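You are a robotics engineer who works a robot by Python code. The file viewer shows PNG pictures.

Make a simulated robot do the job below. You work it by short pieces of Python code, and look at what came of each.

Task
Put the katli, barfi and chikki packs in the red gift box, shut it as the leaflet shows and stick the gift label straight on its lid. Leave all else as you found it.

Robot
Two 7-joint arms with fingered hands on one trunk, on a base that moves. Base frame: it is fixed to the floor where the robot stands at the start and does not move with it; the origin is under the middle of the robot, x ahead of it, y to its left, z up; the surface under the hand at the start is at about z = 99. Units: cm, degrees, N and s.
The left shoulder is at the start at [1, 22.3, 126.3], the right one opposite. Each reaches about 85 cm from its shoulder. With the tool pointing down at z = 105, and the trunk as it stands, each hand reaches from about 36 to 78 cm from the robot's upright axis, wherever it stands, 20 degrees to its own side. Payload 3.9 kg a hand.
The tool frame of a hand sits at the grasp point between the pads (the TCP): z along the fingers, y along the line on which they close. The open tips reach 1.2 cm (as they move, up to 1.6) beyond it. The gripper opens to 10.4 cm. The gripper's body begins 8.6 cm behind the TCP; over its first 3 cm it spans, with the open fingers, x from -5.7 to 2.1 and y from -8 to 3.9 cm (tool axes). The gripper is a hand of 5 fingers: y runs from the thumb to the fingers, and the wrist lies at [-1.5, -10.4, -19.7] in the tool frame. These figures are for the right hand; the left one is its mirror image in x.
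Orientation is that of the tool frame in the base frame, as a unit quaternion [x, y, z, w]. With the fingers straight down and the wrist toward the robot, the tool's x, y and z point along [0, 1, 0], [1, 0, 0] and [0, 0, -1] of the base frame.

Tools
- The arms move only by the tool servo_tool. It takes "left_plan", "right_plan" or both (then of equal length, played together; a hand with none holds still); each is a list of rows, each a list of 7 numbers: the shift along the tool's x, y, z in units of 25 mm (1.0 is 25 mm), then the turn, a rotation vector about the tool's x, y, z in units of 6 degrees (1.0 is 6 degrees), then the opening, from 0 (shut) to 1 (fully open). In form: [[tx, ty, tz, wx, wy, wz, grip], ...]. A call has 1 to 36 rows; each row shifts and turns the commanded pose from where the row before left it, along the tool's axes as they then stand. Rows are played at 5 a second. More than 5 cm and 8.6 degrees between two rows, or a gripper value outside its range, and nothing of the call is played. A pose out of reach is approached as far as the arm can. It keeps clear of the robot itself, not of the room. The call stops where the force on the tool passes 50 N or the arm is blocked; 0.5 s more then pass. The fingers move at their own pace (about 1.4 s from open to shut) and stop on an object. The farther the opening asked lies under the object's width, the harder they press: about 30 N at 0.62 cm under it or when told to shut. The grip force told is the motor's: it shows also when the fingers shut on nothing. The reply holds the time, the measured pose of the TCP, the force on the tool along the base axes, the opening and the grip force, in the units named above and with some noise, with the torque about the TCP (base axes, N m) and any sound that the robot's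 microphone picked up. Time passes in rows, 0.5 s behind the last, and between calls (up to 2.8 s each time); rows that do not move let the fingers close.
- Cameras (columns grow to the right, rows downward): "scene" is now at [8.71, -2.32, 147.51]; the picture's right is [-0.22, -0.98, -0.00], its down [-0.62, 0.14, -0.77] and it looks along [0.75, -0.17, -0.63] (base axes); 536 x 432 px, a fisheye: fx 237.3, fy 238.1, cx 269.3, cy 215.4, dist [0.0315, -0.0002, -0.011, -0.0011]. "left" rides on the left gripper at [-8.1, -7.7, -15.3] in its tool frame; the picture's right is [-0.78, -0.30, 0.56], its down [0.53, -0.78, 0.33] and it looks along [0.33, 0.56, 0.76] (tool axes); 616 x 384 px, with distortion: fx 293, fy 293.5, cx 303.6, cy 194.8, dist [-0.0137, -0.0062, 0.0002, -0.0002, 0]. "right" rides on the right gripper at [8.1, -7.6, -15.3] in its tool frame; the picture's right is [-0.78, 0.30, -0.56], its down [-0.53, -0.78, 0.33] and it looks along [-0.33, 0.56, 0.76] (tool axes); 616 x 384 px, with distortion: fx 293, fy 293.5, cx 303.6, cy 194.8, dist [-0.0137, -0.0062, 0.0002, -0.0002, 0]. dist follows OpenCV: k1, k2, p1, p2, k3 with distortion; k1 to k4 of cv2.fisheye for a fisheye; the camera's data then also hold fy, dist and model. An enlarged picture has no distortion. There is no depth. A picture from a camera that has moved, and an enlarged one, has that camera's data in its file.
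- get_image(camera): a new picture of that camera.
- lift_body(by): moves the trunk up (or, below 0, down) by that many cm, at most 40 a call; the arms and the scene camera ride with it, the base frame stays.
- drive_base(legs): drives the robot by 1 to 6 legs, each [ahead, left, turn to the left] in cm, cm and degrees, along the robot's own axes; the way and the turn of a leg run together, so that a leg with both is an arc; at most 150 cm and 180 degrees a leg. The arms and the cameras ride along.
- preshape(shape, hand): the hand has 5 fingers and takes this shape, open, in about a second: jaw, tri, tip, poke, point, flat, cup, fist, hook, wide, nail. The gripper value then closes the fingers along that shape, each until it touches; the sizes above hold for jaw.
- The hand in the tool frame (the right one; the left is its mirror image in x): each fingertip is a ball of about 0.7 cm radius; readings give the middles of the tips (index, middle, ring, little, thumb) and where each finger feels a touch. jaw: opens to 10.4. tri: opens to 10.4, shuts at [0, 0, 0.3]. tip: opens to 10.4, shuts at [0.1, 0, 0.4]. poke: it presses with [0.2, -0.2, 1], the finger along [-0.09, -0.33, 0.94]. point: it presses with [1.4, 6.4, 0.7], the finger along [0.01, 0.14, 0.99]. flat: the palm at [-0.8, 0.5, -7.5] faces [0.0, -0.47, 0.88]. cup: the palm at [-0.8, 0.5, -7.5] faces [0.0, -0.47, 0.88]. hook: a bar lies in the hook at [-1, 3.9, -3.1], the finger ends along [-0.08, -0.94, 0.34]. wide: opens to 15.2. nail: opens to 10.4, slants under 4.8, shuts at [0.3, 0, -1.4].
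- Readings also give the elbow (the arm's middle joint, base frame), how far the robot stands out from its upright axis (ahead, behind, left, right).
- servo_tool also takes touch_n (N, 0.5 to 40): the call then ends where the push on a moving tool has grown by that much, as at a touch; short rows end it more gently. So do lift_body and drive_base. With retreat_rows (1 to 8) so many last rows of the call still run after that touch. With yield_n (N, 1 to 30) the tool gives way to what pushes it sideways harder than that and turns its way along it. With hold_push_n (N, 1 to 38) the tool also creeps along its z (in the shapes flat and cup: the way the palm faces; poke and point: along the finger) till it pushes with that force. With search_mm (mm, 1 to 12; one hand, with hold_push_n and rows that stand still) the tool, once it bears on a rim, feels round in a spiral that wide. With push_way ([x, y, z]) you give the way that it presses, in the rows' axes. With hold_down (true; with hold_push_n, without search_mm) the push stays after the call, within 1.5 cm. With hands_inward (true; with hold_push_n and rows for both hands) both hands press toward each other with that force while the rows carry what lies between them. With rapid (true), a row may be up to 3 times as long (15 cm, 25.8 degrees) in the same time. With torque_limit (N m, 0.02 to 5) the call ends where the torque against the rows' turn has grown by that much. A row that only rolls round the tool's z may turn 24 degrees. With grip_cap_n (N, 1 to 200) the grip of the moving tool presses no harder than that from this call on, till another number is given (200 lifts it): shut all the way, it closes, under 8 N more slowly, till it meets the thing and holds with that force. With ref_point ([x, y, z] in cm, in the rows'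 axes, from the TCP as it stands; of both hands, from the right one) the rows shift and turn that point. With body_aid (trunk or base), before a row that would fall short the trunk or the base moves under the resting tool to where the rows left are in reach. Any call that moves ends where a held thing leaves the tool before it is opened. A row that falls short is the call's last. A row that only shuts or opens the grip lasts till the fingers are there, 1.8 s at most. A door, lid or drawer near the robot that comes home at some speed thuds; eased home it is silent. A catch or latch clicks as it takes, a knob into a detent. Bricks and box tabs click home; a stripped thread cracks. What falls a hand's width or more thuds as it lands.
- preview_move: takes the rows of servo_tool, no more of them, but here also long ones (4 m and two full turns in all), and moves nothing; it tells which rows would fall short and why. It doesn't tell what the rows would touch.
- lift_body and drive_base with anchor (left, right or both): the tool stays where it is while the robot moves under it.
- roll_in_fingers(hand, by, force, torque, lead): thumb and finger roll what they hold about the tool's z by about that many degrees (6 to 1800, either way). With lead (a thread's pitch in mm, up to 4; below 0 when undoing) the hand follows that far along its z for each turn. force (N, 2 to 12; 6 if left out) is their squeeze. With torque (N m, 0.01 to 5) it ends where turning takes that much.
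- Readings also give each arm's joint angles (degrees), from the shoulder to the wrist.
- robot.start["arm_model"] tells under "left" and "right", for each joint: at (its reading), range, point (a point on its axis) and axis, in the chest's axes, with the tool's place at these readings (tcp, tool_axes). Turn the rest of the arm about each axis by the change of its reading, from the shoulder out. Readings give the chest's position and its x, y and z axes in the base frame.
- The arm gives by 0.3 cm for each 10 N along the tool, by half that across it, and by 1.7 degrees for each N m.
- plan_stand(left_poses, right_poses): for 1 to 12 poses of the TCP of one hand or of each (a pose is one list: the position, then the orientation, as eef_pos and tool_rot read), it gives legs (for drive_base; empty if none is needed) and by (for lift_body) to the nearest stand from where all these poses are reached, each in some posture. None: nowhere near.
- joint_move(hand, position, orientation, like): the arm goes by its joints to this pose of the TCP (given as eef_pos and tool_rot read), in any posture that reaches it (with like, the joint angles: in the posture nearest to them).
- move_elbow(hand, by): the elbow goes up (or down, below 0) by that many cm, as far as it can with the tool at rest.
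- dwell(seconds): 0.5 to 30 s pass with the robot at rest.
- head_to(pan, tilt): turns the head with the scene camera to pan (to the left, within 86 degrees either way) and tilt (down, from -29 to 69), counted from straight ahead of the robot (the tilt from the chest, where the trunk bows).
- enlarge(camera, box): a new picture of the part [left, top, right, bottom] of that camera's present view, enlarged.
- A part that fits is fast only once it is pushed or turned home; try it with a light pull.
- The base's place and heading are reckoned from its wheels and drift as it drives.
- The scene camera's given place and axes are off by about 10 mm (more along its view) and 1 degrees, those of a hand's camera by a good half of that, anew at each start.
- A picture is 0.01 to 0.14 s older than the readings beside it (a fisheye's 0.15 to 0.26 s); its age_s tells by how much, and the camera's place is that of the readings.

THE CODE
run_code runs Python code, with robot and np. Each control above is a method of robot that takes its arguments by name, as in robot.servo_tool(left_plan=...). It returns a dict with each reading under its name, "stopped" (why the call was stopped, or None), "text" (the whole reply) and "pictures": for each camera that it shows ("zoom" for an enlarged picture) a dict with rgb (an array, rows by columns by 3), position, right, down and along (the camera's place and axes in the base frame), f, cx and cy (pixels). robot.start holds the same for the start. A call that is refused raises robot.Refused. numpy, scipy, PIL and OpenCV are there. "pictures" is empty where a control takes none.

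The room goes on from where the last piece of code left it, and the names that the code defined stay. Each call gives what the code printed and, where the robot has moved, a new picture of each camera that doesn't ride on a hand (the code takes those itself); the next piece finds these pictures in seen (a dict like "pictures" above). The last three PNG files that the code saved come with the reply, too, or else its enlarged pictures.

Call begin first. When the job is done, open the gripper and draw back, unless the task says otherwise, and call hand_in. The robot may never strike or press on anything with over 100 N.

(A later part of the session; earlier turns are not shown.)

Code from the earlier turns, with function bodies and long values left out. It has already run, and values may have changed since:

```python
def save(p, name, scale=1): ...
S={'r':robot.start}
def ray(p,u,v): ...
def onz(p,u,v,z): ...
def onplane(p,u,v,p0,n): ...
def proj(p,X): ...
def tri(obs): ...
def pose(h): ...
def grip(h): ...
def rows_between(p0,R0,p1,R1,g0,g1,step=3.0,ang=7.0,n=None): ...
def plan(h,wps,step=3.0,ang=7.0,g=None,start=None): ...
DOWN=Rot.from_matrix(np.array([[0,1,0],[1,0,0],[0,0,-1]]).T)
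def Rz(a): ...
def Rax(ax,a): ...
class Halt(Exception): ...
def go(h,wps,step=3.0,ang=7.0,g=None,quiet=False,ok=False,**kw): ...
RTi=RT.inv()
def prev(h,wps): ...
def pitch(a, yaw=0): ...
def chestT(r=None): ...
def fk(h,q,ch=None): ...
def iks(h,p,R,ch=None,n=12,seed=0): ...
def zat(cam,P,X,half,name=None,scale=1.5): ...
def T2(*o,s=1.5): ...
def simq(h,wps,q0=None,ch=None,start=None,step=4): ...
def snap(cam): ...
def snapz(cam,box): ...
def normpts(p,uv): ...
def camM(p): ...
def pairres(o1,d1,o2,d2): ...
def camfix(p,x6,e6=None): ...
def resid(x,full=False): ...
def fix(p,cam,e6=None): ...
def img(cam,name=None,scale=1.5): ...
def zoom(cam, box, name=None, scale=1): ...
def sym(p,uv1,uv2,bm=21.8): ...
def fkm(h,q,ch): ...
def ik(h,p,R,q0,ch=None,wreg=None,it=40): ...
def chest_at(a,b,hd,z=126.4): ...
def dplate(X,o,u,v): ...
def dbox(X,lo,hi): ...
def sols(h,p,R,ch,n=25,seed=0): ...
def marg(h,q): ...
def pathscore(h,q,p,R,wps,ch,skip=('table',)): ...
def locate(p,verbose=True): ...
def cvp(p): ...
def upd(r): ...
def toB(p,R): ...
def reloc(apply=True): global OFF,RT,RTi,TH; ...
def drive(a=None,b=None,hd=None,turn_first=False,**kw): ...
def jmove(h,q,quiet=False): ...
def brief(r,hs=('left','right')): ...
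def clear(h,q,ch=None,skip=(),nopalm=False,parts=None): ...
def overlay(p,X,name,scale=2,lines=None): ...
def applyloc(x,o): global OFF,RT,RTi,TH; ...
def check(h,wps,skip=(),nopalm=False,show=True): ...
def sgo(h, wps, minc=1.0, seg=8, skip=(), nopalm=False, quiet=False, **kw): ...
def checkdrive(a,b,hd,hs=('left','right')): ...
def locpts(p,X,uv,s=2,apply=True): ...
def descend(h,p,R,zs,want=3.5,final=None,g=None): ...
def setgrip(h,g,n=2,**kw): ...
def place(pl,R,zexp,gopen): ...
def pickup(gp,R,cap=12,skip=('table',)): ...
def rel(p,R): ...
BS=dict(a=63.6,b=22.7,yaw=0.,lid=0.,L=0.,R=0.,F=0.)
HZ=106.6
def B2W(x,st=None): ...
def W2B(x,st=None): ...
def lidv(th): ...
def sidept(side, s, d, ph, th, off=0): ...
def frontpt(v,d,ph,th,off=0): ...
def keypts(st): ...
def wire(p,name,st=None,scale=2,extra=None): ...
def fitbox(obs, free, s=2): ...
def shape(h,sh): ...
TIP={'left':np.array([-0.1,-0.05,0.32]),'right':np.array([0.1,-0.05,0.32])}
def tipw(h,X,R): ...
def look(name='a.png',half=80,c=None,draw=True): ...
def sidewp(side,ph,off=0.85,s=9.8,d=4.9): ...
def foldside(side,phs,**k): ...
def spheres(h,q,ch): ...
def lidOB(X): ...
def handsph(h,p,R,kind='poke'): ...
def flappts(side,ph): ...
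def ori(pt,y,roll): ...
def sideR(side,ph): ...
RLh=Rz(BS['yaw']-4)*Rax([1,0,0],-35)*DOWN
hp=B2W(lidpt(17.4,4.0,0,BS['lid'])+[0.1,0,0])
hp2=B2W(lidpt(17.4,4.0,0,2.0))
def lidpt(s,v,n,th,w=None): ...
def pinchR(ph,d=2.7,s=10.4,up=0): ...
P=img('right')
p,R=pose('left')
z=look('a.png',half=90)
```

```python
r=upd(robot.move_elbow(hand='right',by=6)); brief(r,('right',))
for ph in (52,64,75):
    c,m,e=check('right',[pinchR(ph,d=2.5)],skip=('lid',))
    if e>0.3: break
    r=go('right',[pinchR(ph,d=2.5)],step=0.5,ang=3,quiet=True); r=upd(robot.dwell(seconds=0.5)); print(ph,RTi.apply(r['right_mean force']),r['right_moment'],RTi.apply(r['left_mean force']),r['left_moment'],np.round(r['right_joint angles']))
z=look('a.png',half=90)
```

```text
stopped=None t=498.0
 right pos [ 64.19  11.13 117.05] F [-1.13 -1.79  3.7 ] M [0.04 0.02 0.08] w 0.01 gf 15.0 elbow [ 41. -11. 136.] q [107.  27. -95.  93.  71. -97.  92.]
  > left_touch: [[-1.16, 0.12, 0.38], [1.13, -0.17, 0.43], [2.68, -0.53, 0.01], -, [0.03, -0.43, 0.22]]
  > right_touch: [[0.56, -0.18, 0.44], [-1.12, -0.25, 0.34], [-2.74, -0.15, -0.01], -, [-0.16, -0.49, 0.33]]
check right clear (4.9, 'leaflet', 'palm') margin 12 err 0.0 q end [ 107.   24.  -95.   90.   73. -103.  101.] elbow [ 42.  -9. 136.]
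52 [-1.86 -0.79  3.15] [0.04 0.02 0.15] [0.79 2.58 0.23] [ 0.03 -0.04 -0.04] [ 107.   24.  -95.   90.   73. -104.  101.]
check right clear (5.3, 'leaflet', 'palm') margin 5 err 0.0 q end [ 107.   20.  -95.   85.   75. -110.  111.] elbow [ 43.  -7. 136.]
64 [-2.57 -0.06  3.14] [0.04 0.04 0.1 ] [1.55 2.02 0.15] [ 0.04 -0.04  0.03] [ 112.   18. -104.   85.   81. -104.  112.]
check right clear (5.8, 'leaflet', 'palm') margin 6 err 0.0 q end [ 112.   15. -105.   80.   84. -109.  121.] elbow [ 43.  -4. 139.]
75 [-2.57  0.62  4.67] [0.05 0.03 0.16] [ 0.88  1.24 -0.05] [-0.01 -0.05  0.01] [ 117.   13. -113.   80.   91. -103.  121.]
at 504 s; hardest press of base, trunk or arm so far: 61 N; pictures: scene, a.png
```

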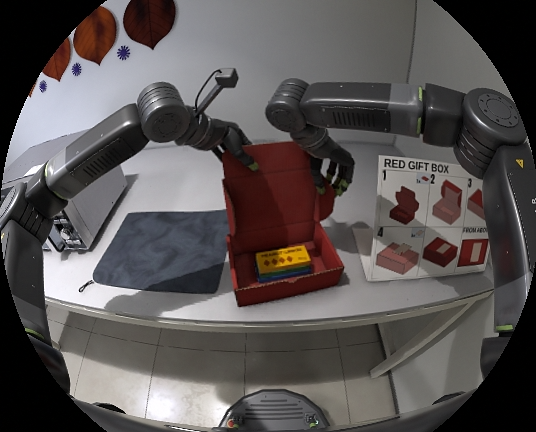

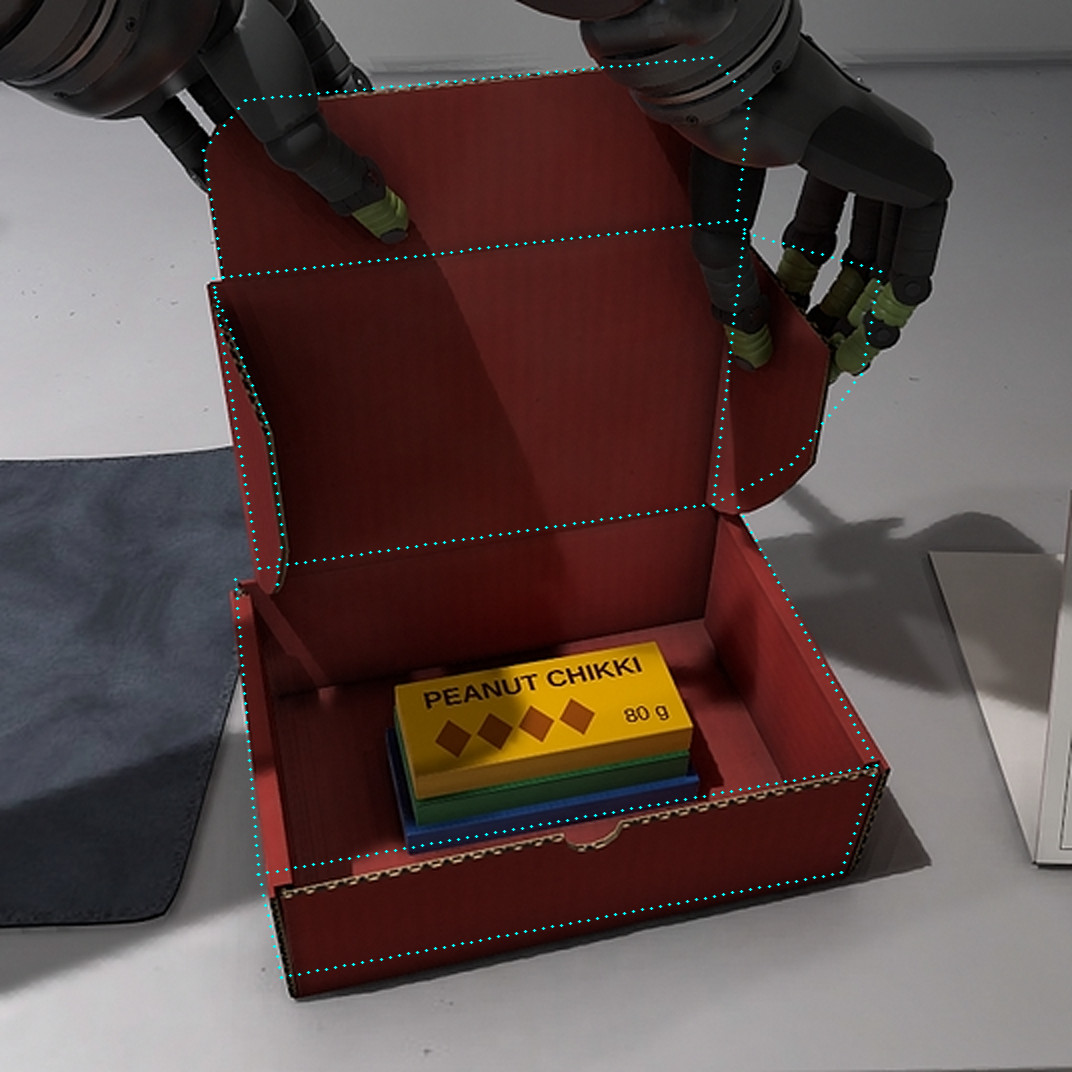

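```python
fitbox([(z,dict(FLbot=(292,998),FRbot=(850,872),FLtop=(269,894),FRtop=(889,767),BLtop=(231,591),lidL=(206,284),tipR=(829,345),lowR=(813,460),tipL=(270,432)))],['a','b','yaw','lid','L','R'])
st_keep=dict(BS); BS.update(a=62.5,b=23.6,yaw=9.7,lid=-4.0)
go('right',[pinchR(ph,d=2.5) for ph in (60,45,38)],step=0.7,ang=4,quiet=True)
setgrip('right',0.36,n=2)
go('right',[pinchR(38,d=2.7,up=9)],quiet=True)
BS.update(st_keep)
sgo('right',[(B2W([-6,-19,129]),pitch(10,15))],skip=('lid',))
shape('right','poke')
z=look('a.png',half=90)
```

```text
{'a': 62.0, 'b': 23.7, 'yaw': 11.6, 'lid': -5.0, 'L': 102.9, 'R': 76.5, 'F': 0.0, 'w': 0.5} err cm [0.05 0.07 0.04 0.14 0.16 0.14 0.08 0.1  0.08]
stopped=None t=509.7
 right pos [ 64.61  10.87 117.36] F [ 0.07 -0.29 -0.8 ] M [ 0.   -0.01  0.  ] w 3.68 gf 0.0 elbow [ 39. -10. 141.] q [ 118.   26. -110.   93.   81.  -85.   92.]
  > left_mean force: [0.29, 0.85, 0.26]
  > left_touch: [[-0.74, 0.09, 0.39], [1.03, -0.16, 0.49], [2.56, -0.65, -0.02], -, [0.09, -0.38, 0.26]]
  > right_mean force: [-0.12, 0.4, 0.35]
check right clear (3.1, 'leaflet', 'tip') margin 28 err 0.0 q end [126.  56. -99. 109.  86. -67.  42.] elbow [ 28. -24. 139.]
stopped=None t=513.3
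 right pos [ 59.95   3.93 129.11] F [-0.39 -0.09 -0.4 ] M [-0.    0.01  0.  ] w 3.68 gf 0.0 elbow [ 28. -24. 139.] q [125.  56. -97. 109.  86. -67.  42.]
  > left_touch: [[-0.64, 0.14, 0.37], [1.0, -0.22, 0.42], [2.61, -0.62, 0.01], -, [0.13, -0.33, 0.26]]
at 515 s; hardest press of base, trunk or arm so far: 61 N; pictures: scene, a.png
```

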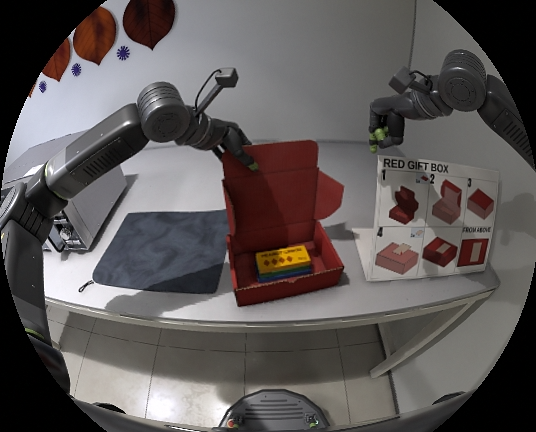

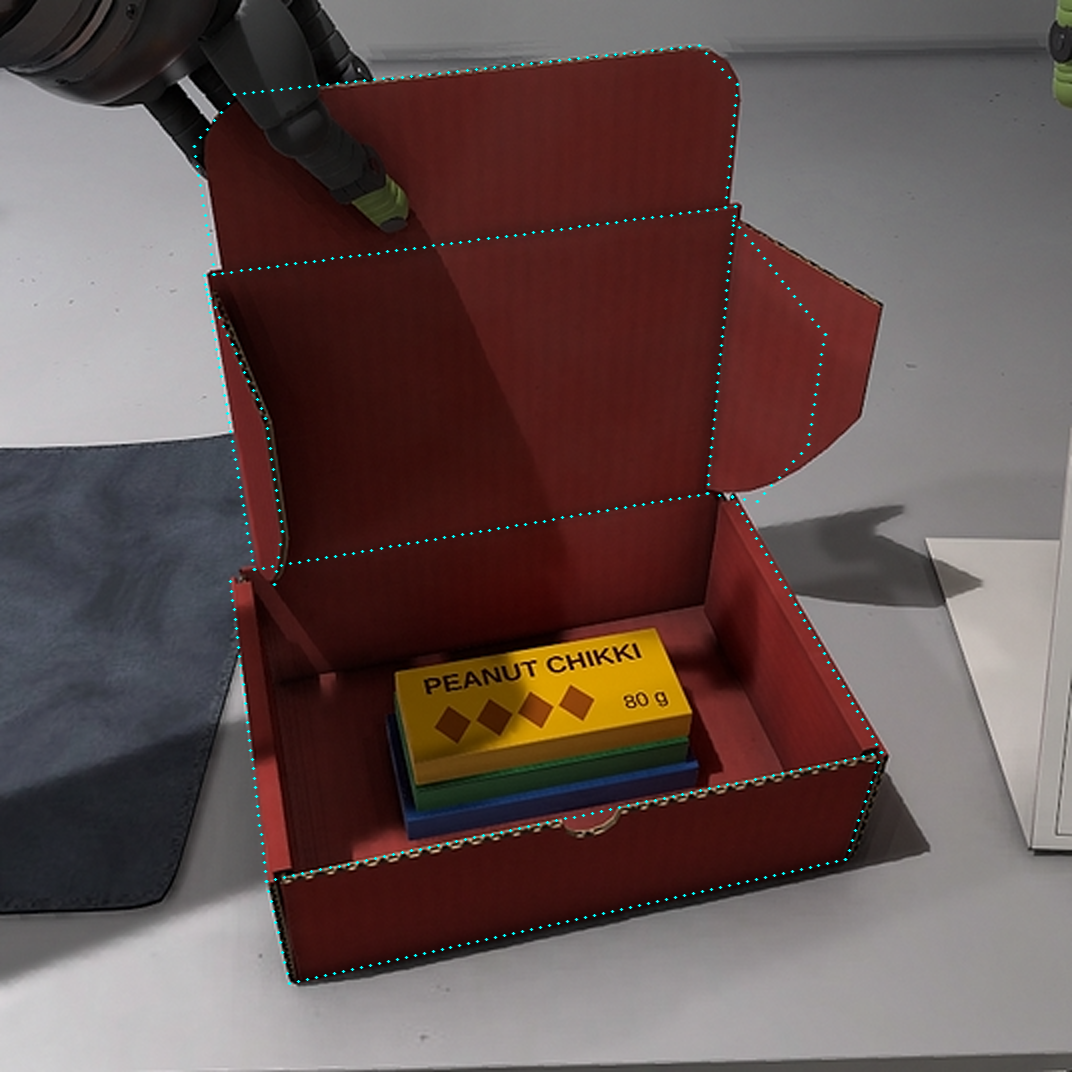

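```python
fitbox([(z,dict(FLbot=(291,984),FRbot=(850,860),FLtop=(269,880),FRtop=(888,754),BLtop=(233,578),lidL=(207,272),lidR=(741,204),tipR=(883,305),lowR=(861,415),tipL=(270,418)))],['a','b','yaw','lid','L','R'])
TIP['right']=np.array(S['r']['right_fingertips'][0]); print(TIP['right'])
p,R=pose('left'); r=go('left',[(p+[0,0,-0.4],R)],step=0.1,touch_n=3,ok=True)
def sideR(side,ph):
    if side>0: y=np.interp(ph,[0,60,100,160],[-108,-100,-78,-35]); pt=np.interp(ph,[0,90,160],[35,40,48])
    else: y=np.interp(ph,[0,35,60,80,160],[0,10,25,32,25]); pt=np.interp(ph,[0,35,60,80,160],[-3,5,20,36,50])
    return pitch(pt,BS['yaw']+y)
w=sidewp(-1,BS['R'],off=2.0,s=10.2,d=5.0)
sgo('right',[(w[0]+[0,0,9],w[1]),w],minc=0.7)
foldside(-1,(40,55,70,85,100),s=10.1,d=5.0)
z=look('a.png',half=90)
```

```text
{'a': 61.9, 'b': 23.5, 'yaw': 11.3, 'lid': -5.0, 'L': 102.7, 'R': 44.9, 'F': 0.0, 'w': 0.5} err cm [0.09 0.06 0.03 0.1  0.13 0.14 0.13 0.1  0.06 0.04]
[0.19 0.06 0.37]
stopped=stopped in row 4 (left hand): the force on the tool changed by as much as was asked; the commanded pose now lies on the row's line, as far along as the tool got t=516.7
 left pos [ 63.22  27.65 123.64] F [0.44 1.23 0.6 ] M [-0.02 -0.04  0.06] w 0.00 gf 28.7 elbow [ 40.  66. 131.] q [ 97.  40. -77. 105.  74. -63.  83.]
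  > left_touch: [[-0.78, 0.11, 0.35], [0.95, -0.25, 0.46], [2.55, -0.57, 0.03], -, [0.05, -0.36, 0.14]]
check right clear (0.9, 'leaflet', 'hand') margin 37 err 0.0 q end [ 110.   53. -102.  107.   78.  -48.   34.] elbow [ 32. -23. 134.]
stopped=None t=520.3
 right pos [ 64.23   7.78 117.46] F [ 0.28 -0.35  0.  ] M [-0.01 -0.    0.01] w 0.02 gf 0.0 elbow [ 32. -22. 134.] q [ 109.   53. -101.  107.   77.  -49.   35.]
  > left_touch: [[-0.81, 0.09, 0.52], [1.08, -0.23, 0.42], [2.64, -0.53, 0.05], -, [0.06, -0.27, 0.25]]
40 [ 0.21 -0.48  0.03] [0.1  0.6  0.05] [ 0.02 -0.02  0.  ] None [ 33. -22. 134.]
55 [ 0.37 -0.22  0.18] [-0.13  0.04  0.16] [0.02 0.   0.05] [[1.06, 0.57, -2.0], None, None, None, None] [ 31. -24. 133.]
70 [ 0.57 -1.63  0.4 ] [0.18 0.24 0.07] [ 0.01 -0.05 -0.02] [[1.16, 0.73, -1.78], None, None, None, None] [ 28. -26. 130.]
85 [ 1.49 -1.74  0.45] [-1.08  0.45  0.08] [-0.03 -0.02 -0.07] [[0.9, 1.14, -1.37], None, None, None, None] [ 27. -27. 128.]
100 [-0.08 -2.2  -0.81] [ 0.27  0.81 -0.13] [ 0.    0.   -0.01] [[0.63, 0.13, 0.77], None, None, None, None] [ 27. -27. 126.]
at 530 s; hardest press of base, trunk or arm so far: 61 N; pictures: scene, a.png
```

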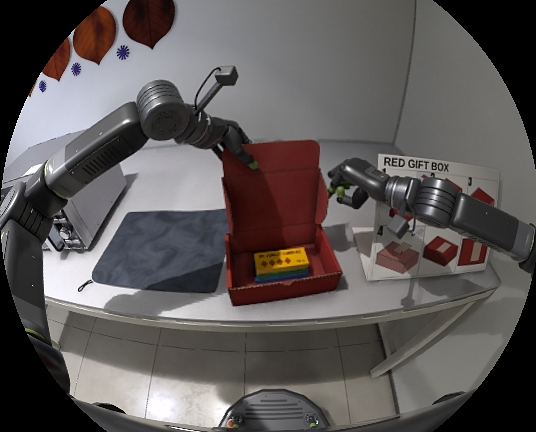

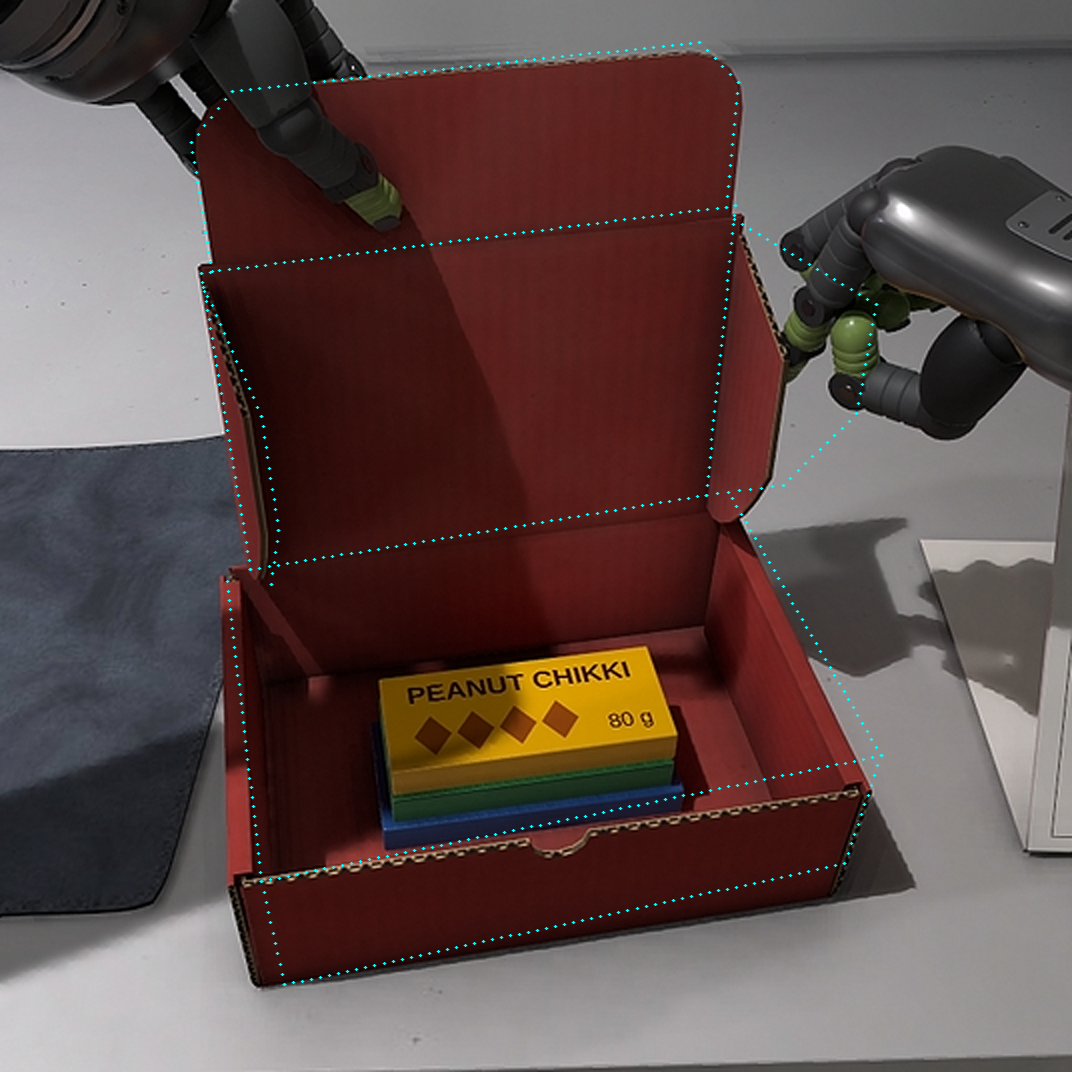

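```python
fitbox([(z,dict(FLbot=(256,987),FRbot=(831,900),FLtop=(227,883),FRtop=(872,791),BLtop=(221,579),lidL=(198,265),lidR=(743,215),tipR=(785,356),lowR=(772,475),tipL=(250,408)))],['a','b','yaw','lid','L','R'])
foldside(-1,(112,125,138,150),s=9.9,d=4.9)
z=look('a.png',half=90)
```

```text
{'a': 61.2, 'b': 23.5, 'yaw': 7.4, 'lid': -6.7, 'L': 103.5, 'R': 92.0, 'F': 0.0, 'w': 0.5} err cm [0.09 0.08 0.04 0.15 0.09 0.13 0.13 0.03 0.17 0.02]
112 [ 0.23 -1.35  0.73] [-0.6   1.25 -0.13] [ 0.02 -0.01 -0.04] [[0.46, 0.83, 0.43], None, None, None, None] [ 28. -26. 124.]
125 [ 0.08 -1.32  0.18] [ 0.18  1.46 -0.12] [-0.02 -0.05 -0.09] [[0.6, -0.41, 0.86], None, None, None, None] [ 28. -26. 122.]
138 [-1.49 -1.78 -0.83] [0.8  2.01 0.14] [-0.   -0.04 -0.03] [[0.58, -0.15, 0.92], None, None, None, None] [ 29. -25. 121.]
150 [-2.73 -4.82 -1.33] [ 0.87  4.82 -0.06] [-0.02 -0.05  0.05] [[0.49, 0.17, 1.04], None, None, None, None] [ 30. -24. 119.]
at 537 s; hardest press of base, trunk or arm so far: 61 N; pictures: scene, a.png
```

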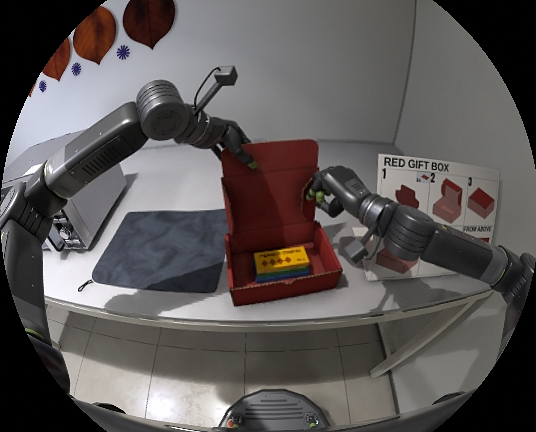

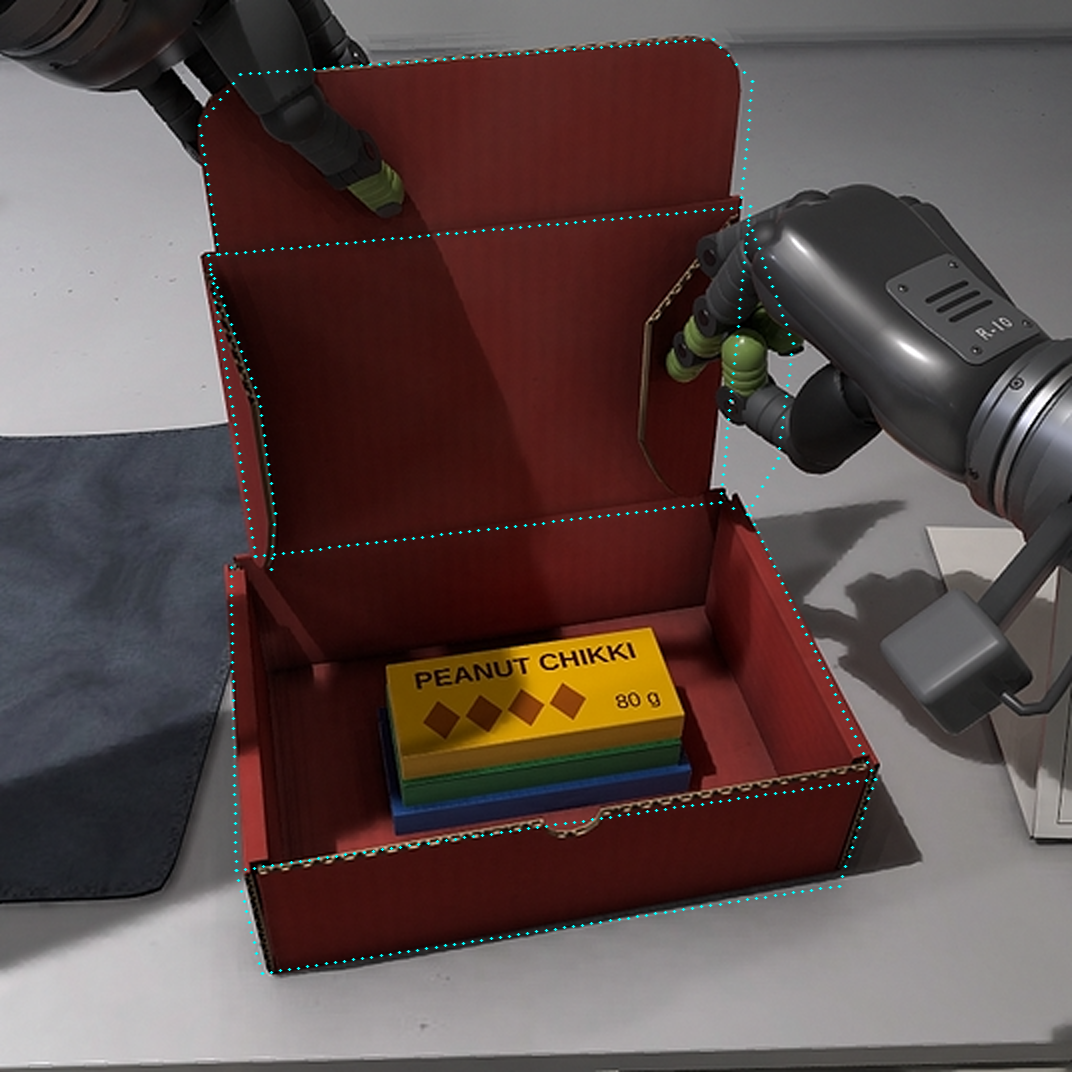

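```python
st0=dict(BS)
fitbox([(z,dict(FLbot=(271,974),FRbot=(843,871),FLtop=(245,870),FRtop=(879,765),BLtop=(227,568),lidL=(201,254),lidR=(739,196),tipR=(648,320),lowR=(641,440),tipL=(256,398)))],['a','b','yaw','lid','L','R'])
BS.update(st0)
go('right',[sidewp(-1,ph,s=9.9) for ph in (130,110,90,75)],step=1,quiet=True); print(S['r'].get('right_touch'))
upd(robot.dwell(seconds=2))
z=look('a.png',half=90)
```

```text
{'a': 61.5, 'b': 23.7, 'yaw': 9.2, 'lid': -6.7, 'L': 102.8, 'R': 141.8, 'F': 0.0, 'w': 0.5} err cm [0.04 0.11 0.07 0.11 0.06 0.13 0.15 0.02 0.32 0.03]
None
at 542 s; hardest press of base, trunk or arm so far: 61 N; pictures: scene, a.png
```

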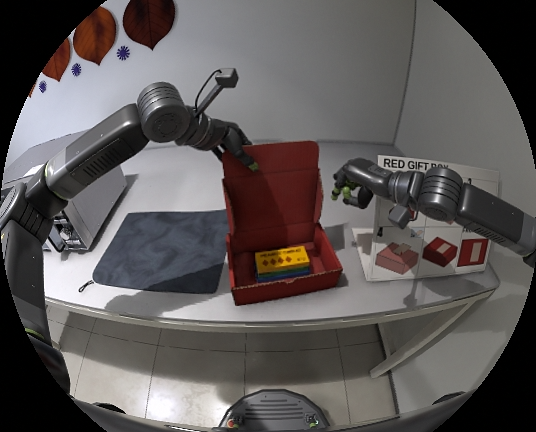

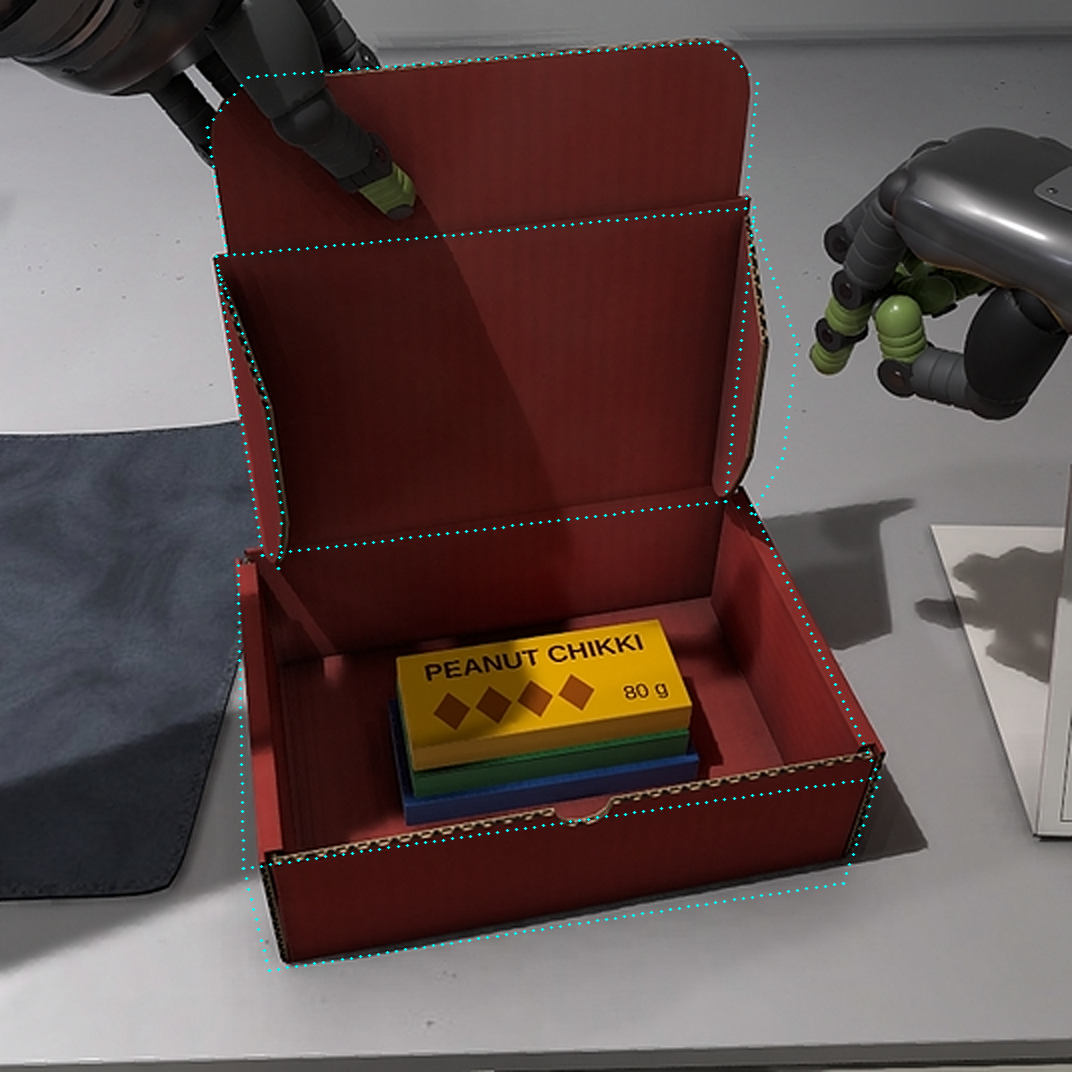

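```python
fitbox([(z,dict(FLbot=(287,964),FRbot=(849,854),FLtop=(262,856),FRtop=(885,748),BLtop=(236,561),lidL=(213,256),lidR=(750,196),tipR=(767,340),lowR=(753,457),tipL=(268,400)))],['a','b','yaw','lid','L','R'])
p,R=pose('right'); sgo('right',[(p+[-5,-2,3],R),([48,2,128],pitch(20,30))],skip=('lid',),minc=0.7)
setgrip('left',0.4,n=2)
p,R=pose('left'); go('left',[(p-R.apply([0,0,10]),R)],quiet=True)
sgo('left',[(B2W([1,-1,133]),pitch(0,BS['yaw']-4))])
z=look('a.png',half=90); P=img('left'); wire(P,'b.png')
```

```text
{'a': 62.0, 'b': 23.6, 'yaw': 9.8, 'lid': -4.5, 'L': 102.0, 'R': 102.3, 'F': 0.0, 'w': 0.5} err cm [0.11 0.09 0.13 0.09 0.15 0.14 0.11 0.05 0.33 0.12]
check right clear (4.6, 'leaflet', 'poke10') margin 10 err 0.0 q end [115.  82. -79. 133.  94. -61.  28.] elbow [ 18. -30. 130.]
stopped=None t=545.4
 right pos [ 47.83   1.82 128.12] F [ 0.09 -0.39 -0.3 ] M [-0.04 -0.03 -0.02] w 0.02 gf 0.1 elbow [ 18. -30. 130.] q [113.  82. -76. 133.  94. -62.  28.]
  > left_touch: [[-0.72, 0.05, 0.36], [0.7, -0.21, 0.45], [2.61, -0.48, 0.06], -, [-0.01, -0.36, 0.25]]
stopped=None t=547.8
 left pos [ 63.17  27.74 123.88] F [ 0.69  0.57 -0.7 ] M [0.01 0.03 0.  ] w 4.08 gf 0.1 elbow [ 40.  66. 131.] q [ 97.  40. -77. 104.  74. -63.  82.]
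  > left_mean force: [0.21, 0.3, 0.08]
  > right_mean force: [0.1, -0.25, -0.04]
check left clear (3.5, 'lid', 'tip') margin 19 err 0.01 q end [119.   9. -84.  74.  79. -96.  70.] elbow [ 42.  50. 143.]
stopped=None t=551.5
 left pos [ 63.25  22.68 133.06] F [ 0.33  0.79 -0.3 ] M [-0.02 -0.   -0.07] w 4.08 gf 0.0 elbow [ 42.  50. 143.] q [120.   9. -85.  74.  80. -95.  70.]
at 552 s; hardest press of base, trunk or arm so far: 61 N; pictures: scene, a.png, b.png
```

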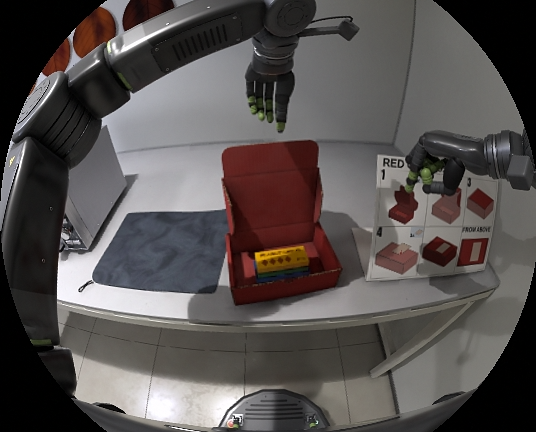

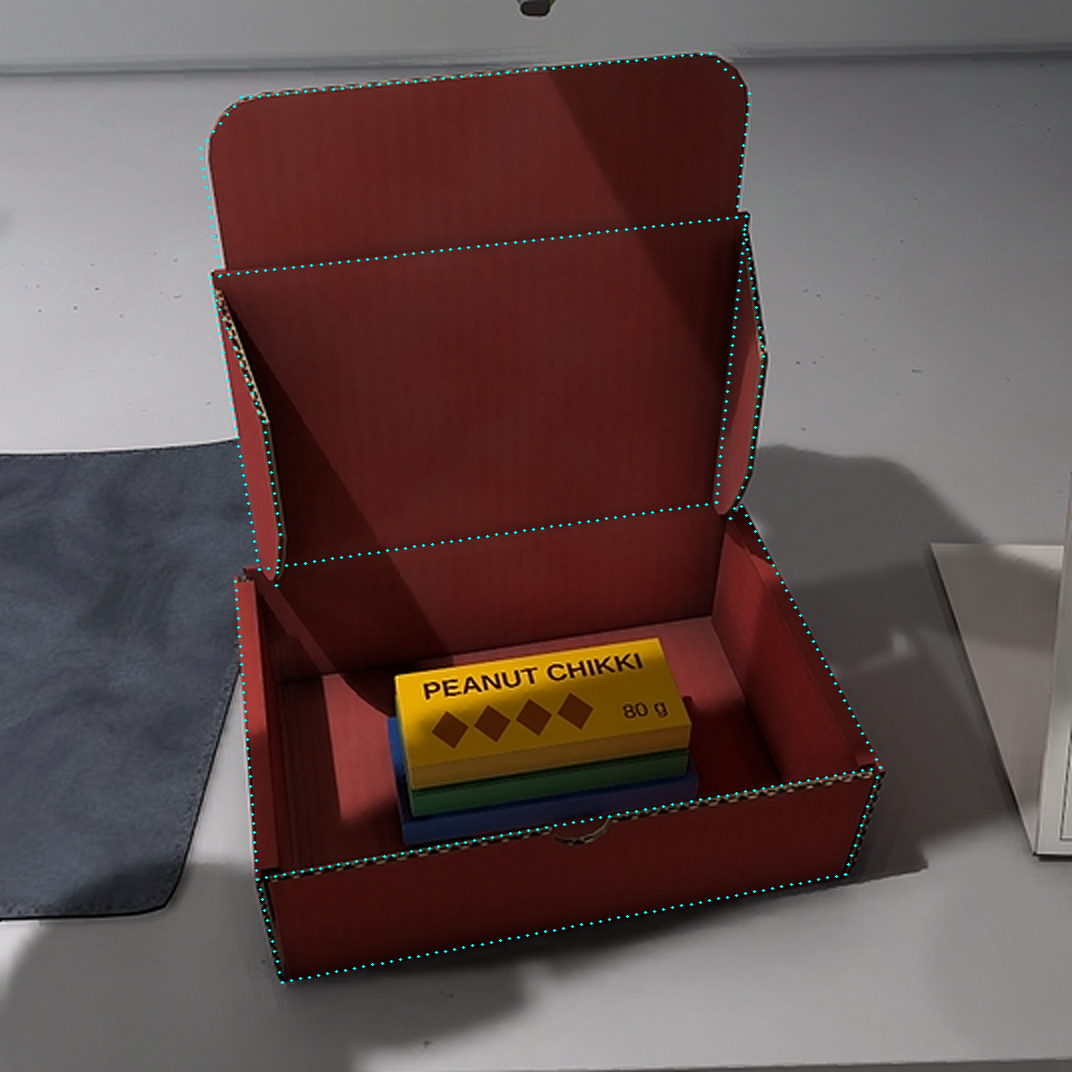

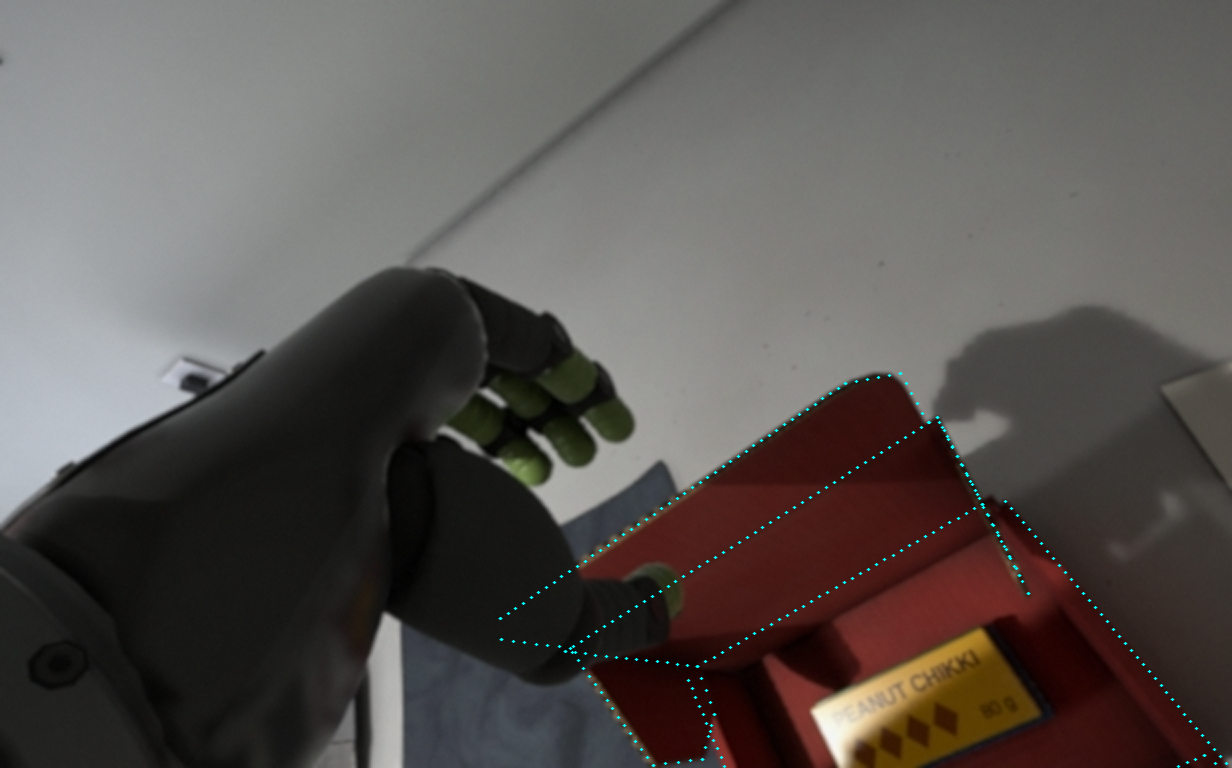

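```python
def frontwp(ph,d=3.4,v=-0.8,th=None,pt=None):
    th=BS['lid'] if th is None else th
    if pt is None: pt=np.interp(ph,[0,8,25,45,65,85,112],[0,26,48,64,74,80,84])+th
    R=Rz(BS['yaw'])*Rax([0,1,0],-pt)*Rz(-4)*DOWN
    return (B2W(frontpt(v,d,ph,th,0.1))-R.apply([0,0,0.3]),R)
sgo('right',[([42,-6,126],pitch(20,25))],quiet=True)
W=[frontwp(ph) for ph in (0,8,16,25,35,45,55,65,75,85,95,105,112)]
for q,e,pp,RR in simq('left',W,step=8)[::2]: print(np.round(q),round(e,2),pp,np.round(fkm('left',q,chestT())[2][3]),clear('left',q,skip=('lid',)))
```

```text
[112.  11. -88.  78.  79. -91.  72.] 0.01 [ 64.11  23.13 124.94] [ 43.  51. 139.] (17.5, 'boxwalls', 'tip')
[115.  14. -93.  94.  65. -89.  86.] 0.0 [ 63.71  23.07 124.93] [ 42.  52. 140.] (16.6, 'boxwalls', 'tip')
[116.  13. -98. 104.  51. -91.  97.] 0.0 [ 63.26  22.99 124.9 ] [ 42.  52. 141.] (16.0, 'boxwalls', 'tip')
[ 117.   11. -103.  110.   41.  -96.  105.] 0.0 [ 62.72  22.89 124.78] [ 42.  51. 141.] (15.4, 'boxwalls', 'tip')
[ 117.    7. -111.  115.   28. -104.  114.] 0.0 [ 61.88  22.75 124.42] [ 43.  49. 141.] (14.6, 'boxwalls', 'tip')
[ 119.   -1. -122.  116.   21. -113.  125.] 0.0 [ 60.94  22.59 123.62] [ 42.  44. 142.] (11.9, 'boxwalls', 'wrist')
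[ 128.  -17. -138.  115.   33. -113.  147.] 0.0 [ 60.32  22.48 122.57] [ 38.  36. 145.] (9.1, 'boxwalls', 'wrist')
[ 129.  -21. -143.  114.   35. -113.  152.] 1.05 [ 60.09  22.44 121.39] [ 37.  34. 144.] (7.4, 'boxwalls', 'wrist')
[ 127.  -21. -144.  113.   33. -113.  152.] 2.15 [ 60.21  22.46 120.38] [ 38.  34. 144.] (6.3, 'boxwalls', 'wrist')
at 554 s; hardest press of base, trunk or arm so far: 61 N; pictures: scene
```

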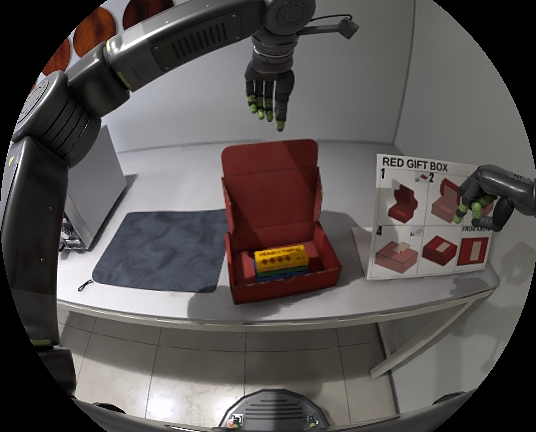

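```python
def frontwp(ph,h='left',d=3.4,th=None,pt=None):
    sg=1 if h=='left' else -1; th=BS['lid'] if th is None else th
    if pt is None: pt=np.interp(ph,[0,8,25,45,65,85,112],[0,26,48,64,74,80,84])+th
    R=Rz(BS['yaw'])*Rax([0,1,0],-pt)*Rz(-4*sg)*DOWN
    return (B2W(frontpt(-0.8*sg,d,ph,th,0.1))-R.apply([0,0,0.3]),R)
PH=(0,8,16,25,35,45,55,65,75,85,95,105,112)
for base in [(11.6,24.9,-0.6),(2,24.9,0),(2,15,0),(2,32,0)]:
  ch=chest_at(*base,z=127.4)
  for h in ('left','right'):
    W=[frontwp(ph,h) for ph in PH]
    for qi in ([110,10,-85,80,80,-90,70],[92,10,-60,70,60,-95,45],[80,10,-45,70,50,-100,35]):
        q,e=ik(h,W[0][0],W[0][1],qi,ch); o=simq(h,W[1:],q0=q,ch=ch,start=W[0],step=8)
        print(base,h,round(e,1),'elbow0',np.round(fkm(h,q,ch)[2][3]),'m',round(min(marg(h,x[0]) for x in o)),'e',round(max(x[1] for x in o),1),np.round(o[-1][0]),min(clear(h,x[0],ch,skip=('lid',)) for x in o))
```

```text
(11.6, 24.9, -0.6) left 0.0 elbow0 [ 43.  51. 139.] m 2 e 2.3 [ 126.  -21. -144.  112.   32. -113.  151.] (6.3, 'boxwalls', 'wrist')
(11.6, 24.9, -0.6) left 0.0 elbow0 [ 45.  49. 131.] m 2 e 0.0 [  76.    9. -103.  110.  -43. -113.   84.] (4.2, 'boxwalls', 'wrist')
(11.6, 24.9, -0.6) left 0.0 elbow0 [ 46.  47. 128.] m 2 e 0.0 [  76.    9. -103.  110.  -43. -113.   84.] (4.2, 'boxwalls', 'wrist')
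(11.6, 24.9, -0.6) right 0.0 elbow0 [ 43.  -5. 138.] m 16 e 0.0 [  88.   25. -116.  122.  -42.  -98.  106.] (4.3, 'boxwalls', 'wrist')
(11.6, 24.9, -0.6) right 0.0 elbow0 [ 45.  -3. 130.] m 16 e 0.0 [ 64.  30. -91. 122. -53. -81.  90.] (4.2, 'boxwalls', 'wrist')
(11.6, 24.9, -0.6) right 0.0 elbow0 [ 45.   0. 126.] m 10 e 0.0 [ 50.  28. -76. 122. -58. -70.  82.] (4.2, 'boxwalls', 'wrist')
(2, 24.9, 0) left 0.0 elbow0 [ 34.  44. 138.] m 6 e 0.0 [ 101.   -2. -130.   92.   -6. -109.  121.] (4.5, 'boxwalls', 'wrist')
(2, 24.9, 0) left 0.0 elbow0 [ 35.  43. 134.] m 13 e 0.0 [  85.    7. -108.   92.  -31. -102.  101.] (4.3, 'boxwalls', 'wrist')
(2, 24.9, 0) left 0.0 elbow0 [ 35.  42. 131.] m 18 e 0.0 [ 74.   9. -96.  92. -42. -95.  91.] (4.2, 'boxwalls', 'wrist')
(2, 24.9, 0) right 0.0 elbow0 [ 34.   1. 137.] m 34 e 0.0 [  80.   27. -103.  104.  -45.  -78.  109.] (4.3, 'boxwalls', 'wrist')
(2, 24.9, 0) right 0.0 elbow0 [ 35.   3. 132.] m 30 e 0.0 [ 58.  27. -76. 104. -55. -62.  95.] (4.2, 'boxwalls', 'wrist')
(2, 24.9, 0) right 0.0 elbow0 [ 36.   4. 130.] m 24 e 0.0 [ 45.  22. -60. 104. -60. -50.  85.] (4.2, 'boxwalls', 'wrist')
(2, 15, 0) left 0.0 elbow0 [ 34.  44. 137.] m 10 e 0.0 [  96.   19. -123.  105.  -25. -105.  113.] (4.4, 'boxwalls', 'wrist')
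(2, 15, 0) left 0.0 elbow0 [ 35.  42. 132.] m 22 e 0.0 [ 75.  26. -98. 105. -43. -92.  95.] (4.2, 'boxwalls', 'wrist')
(2, 15, 0) left 0.0 elbow0 [ 36.  40. 129.] m 16 e 0.0 [ 63.  26. -83. 105. -51. -84.  87.] (4.2, 'boxwalls', 'wrist')
(2, 15, 0) right 0.0 elbow0 [ 33.   3. 137.] m 19 e 0.0 [  91.    6. -117.   93.  -30.  -89.  116.] (4.4, 'boxwalls', 'wrist')
(2, 15, 0) right 0.0 elbow0 [ 33.   4. 135.] m 16 e 0.0 [ 72.  11. -93.  93. -47. -76. 100.] (4.2, 'boxwalls', 'wrist')
(2, 15, 0) right 0.0 elbow0 [ 33.   4. 134.] m 13 e 0.0 [ 61.  10. -80.  93. -55. -66.  92.] (4.2, 'boxwalls', 'wrist')
(2, 32, 0) left 0.1 elbow0 [ 31.  41. 137.] m 5 e 0.0 [ 104.  -18. -135.   80.    8. -106.  126.] (4.6, 'boxwalls', 'wrist')
(2, 32, 0) left 0.1 elbow0 [ 31.  41. 137.] m 8 e 0.0 [ 102.  -15. -131.   80.    3. -106.  123.] (4.5, 'boxwalls', 'wrist')
(2, 32, 0) left 0.1 elbow0 [ 31.  41. 137.] m 8 e 0.0 [ 101.  -15. -131.   80.    2. -106.  122.] (4.5, 'boxwalls', 'wrist')
(2, 32, 0) right 0.0 elbow0 [ 34.   2. 136.] m 29 e 0.0 [ 70.  39. -91. 109. -52. -66. 108.] (4.3, 'boxwalls', 'wrist')
(2, 32, 0) right 0.0 elbow0 [ 35.   4. 131.] m 29 e 0.0 [ 45.  34. -59. 109. -58. -48.  93.] (4.2, 'boxwalls', 'wrist')
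(2, 32, 0) right 0.0 elbow0 [ 36.   6. 128.] m 23 e 0.0 [ 30.  23. -38. 109. -59. -32.  78.] (4.2, 'boxwalls', 'wrist')
at 554 s; hardest press of base, trunk or arm so far: 61 N; pictures: none, as the robot has not moved
```

```python
sgo('left',[([52,46,130],pitch(10,-25))])
r=upd(robot.move_elbow(hand='left',by=-8))
drive(5.5,24,None)
shape('right','jaw'); setgrip('right',0.4,n=1)
upd(robot.head_to(pan=-8,tilt=36)); upd(robot.dwell(seconds=0.5))
s=img('scene'); x,o,n=locate(zat('scene',s,[56,-10,112],62,scale=1))
if n>40: applyloc(x,o)
w=frontwp(0,'right')
sgo('right',[([52,12,134],pitch(5,15)),(w[0]+[0.5,0,8],w[1])])
r=upd(robot.move_elbow(hand='right',by=-3)); brief(r,('right',))
z=look('a.png',half=85); P=img('right'); wire(P,'b.png')
```

```text
check left clear (2.5, 'lid', 'tip') margin 21 err 0.0 q end [113.  67. -73. 121.  92. -78.  35.] elbow [ 27.  76. 133.]
stopped=None t=560.1
 left pos [ 52.02  45.89 129.91] F [-0.19  0.37 -0.2 ] M [-0.03 -0.02  0.01] w 4.08 gf 0.0 elbow [ 27.  76. 133.] q [112.  67. -73. 122.  92. -77.  35.]
drive None [ 5.19 24.05 -1.12]
stopped=None t=566.3
 right pos [ 35.54  -6.72 126.07] F [-0.12  1.   -0.3 ] M [-0.04  0.02  0.04] w 4.12 gf 0.1 elbow [  0. -30. 126.] q [114. 104. -75. 138. 103. -63.  15.]
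  > left_mean force: [-0.22, 0.06, -0.2]
  > right_mean force: [-0.07, 0.22, 0.15]
locate: n 821 inl 668 med 0.11 dx,dy,dhead,dz [-0.18  0.02  0.02 -0.04]
base [ 5.05 24.06 -1.1 ]
check right clear (3.5, 'lid', 'tip') margin 6 err 0.01 q end [115.   2. -84.  46.  87. -84.  31.] elbow [ 36.   2. 142.]
stopped=None t=576.7
 right pos [ 64.41  24.81 132.83] F [ 0.09 -0.39 -0.2 ] M [-0.01  0.01  0.  ] w 4.20 gf 0.0 elbow [ 36.   2. 142.] q [114.   3. -82.  47.  86. -85.  31.]
stopped=None t=577.9
 right pos [ 64.31  24.73 132.94] F [0.45 0.72 0.3 ] M [ 0.   -0.01  0.  ] w 4.20 gf 0.1 elbow [ 37.   2. 139.] q [109.   1. -68.  47.  71. -91.  30.]
at 578 s; hardest press of base, trunk or arm so far: 61 N; pictures: scene, a.png, b.png
```

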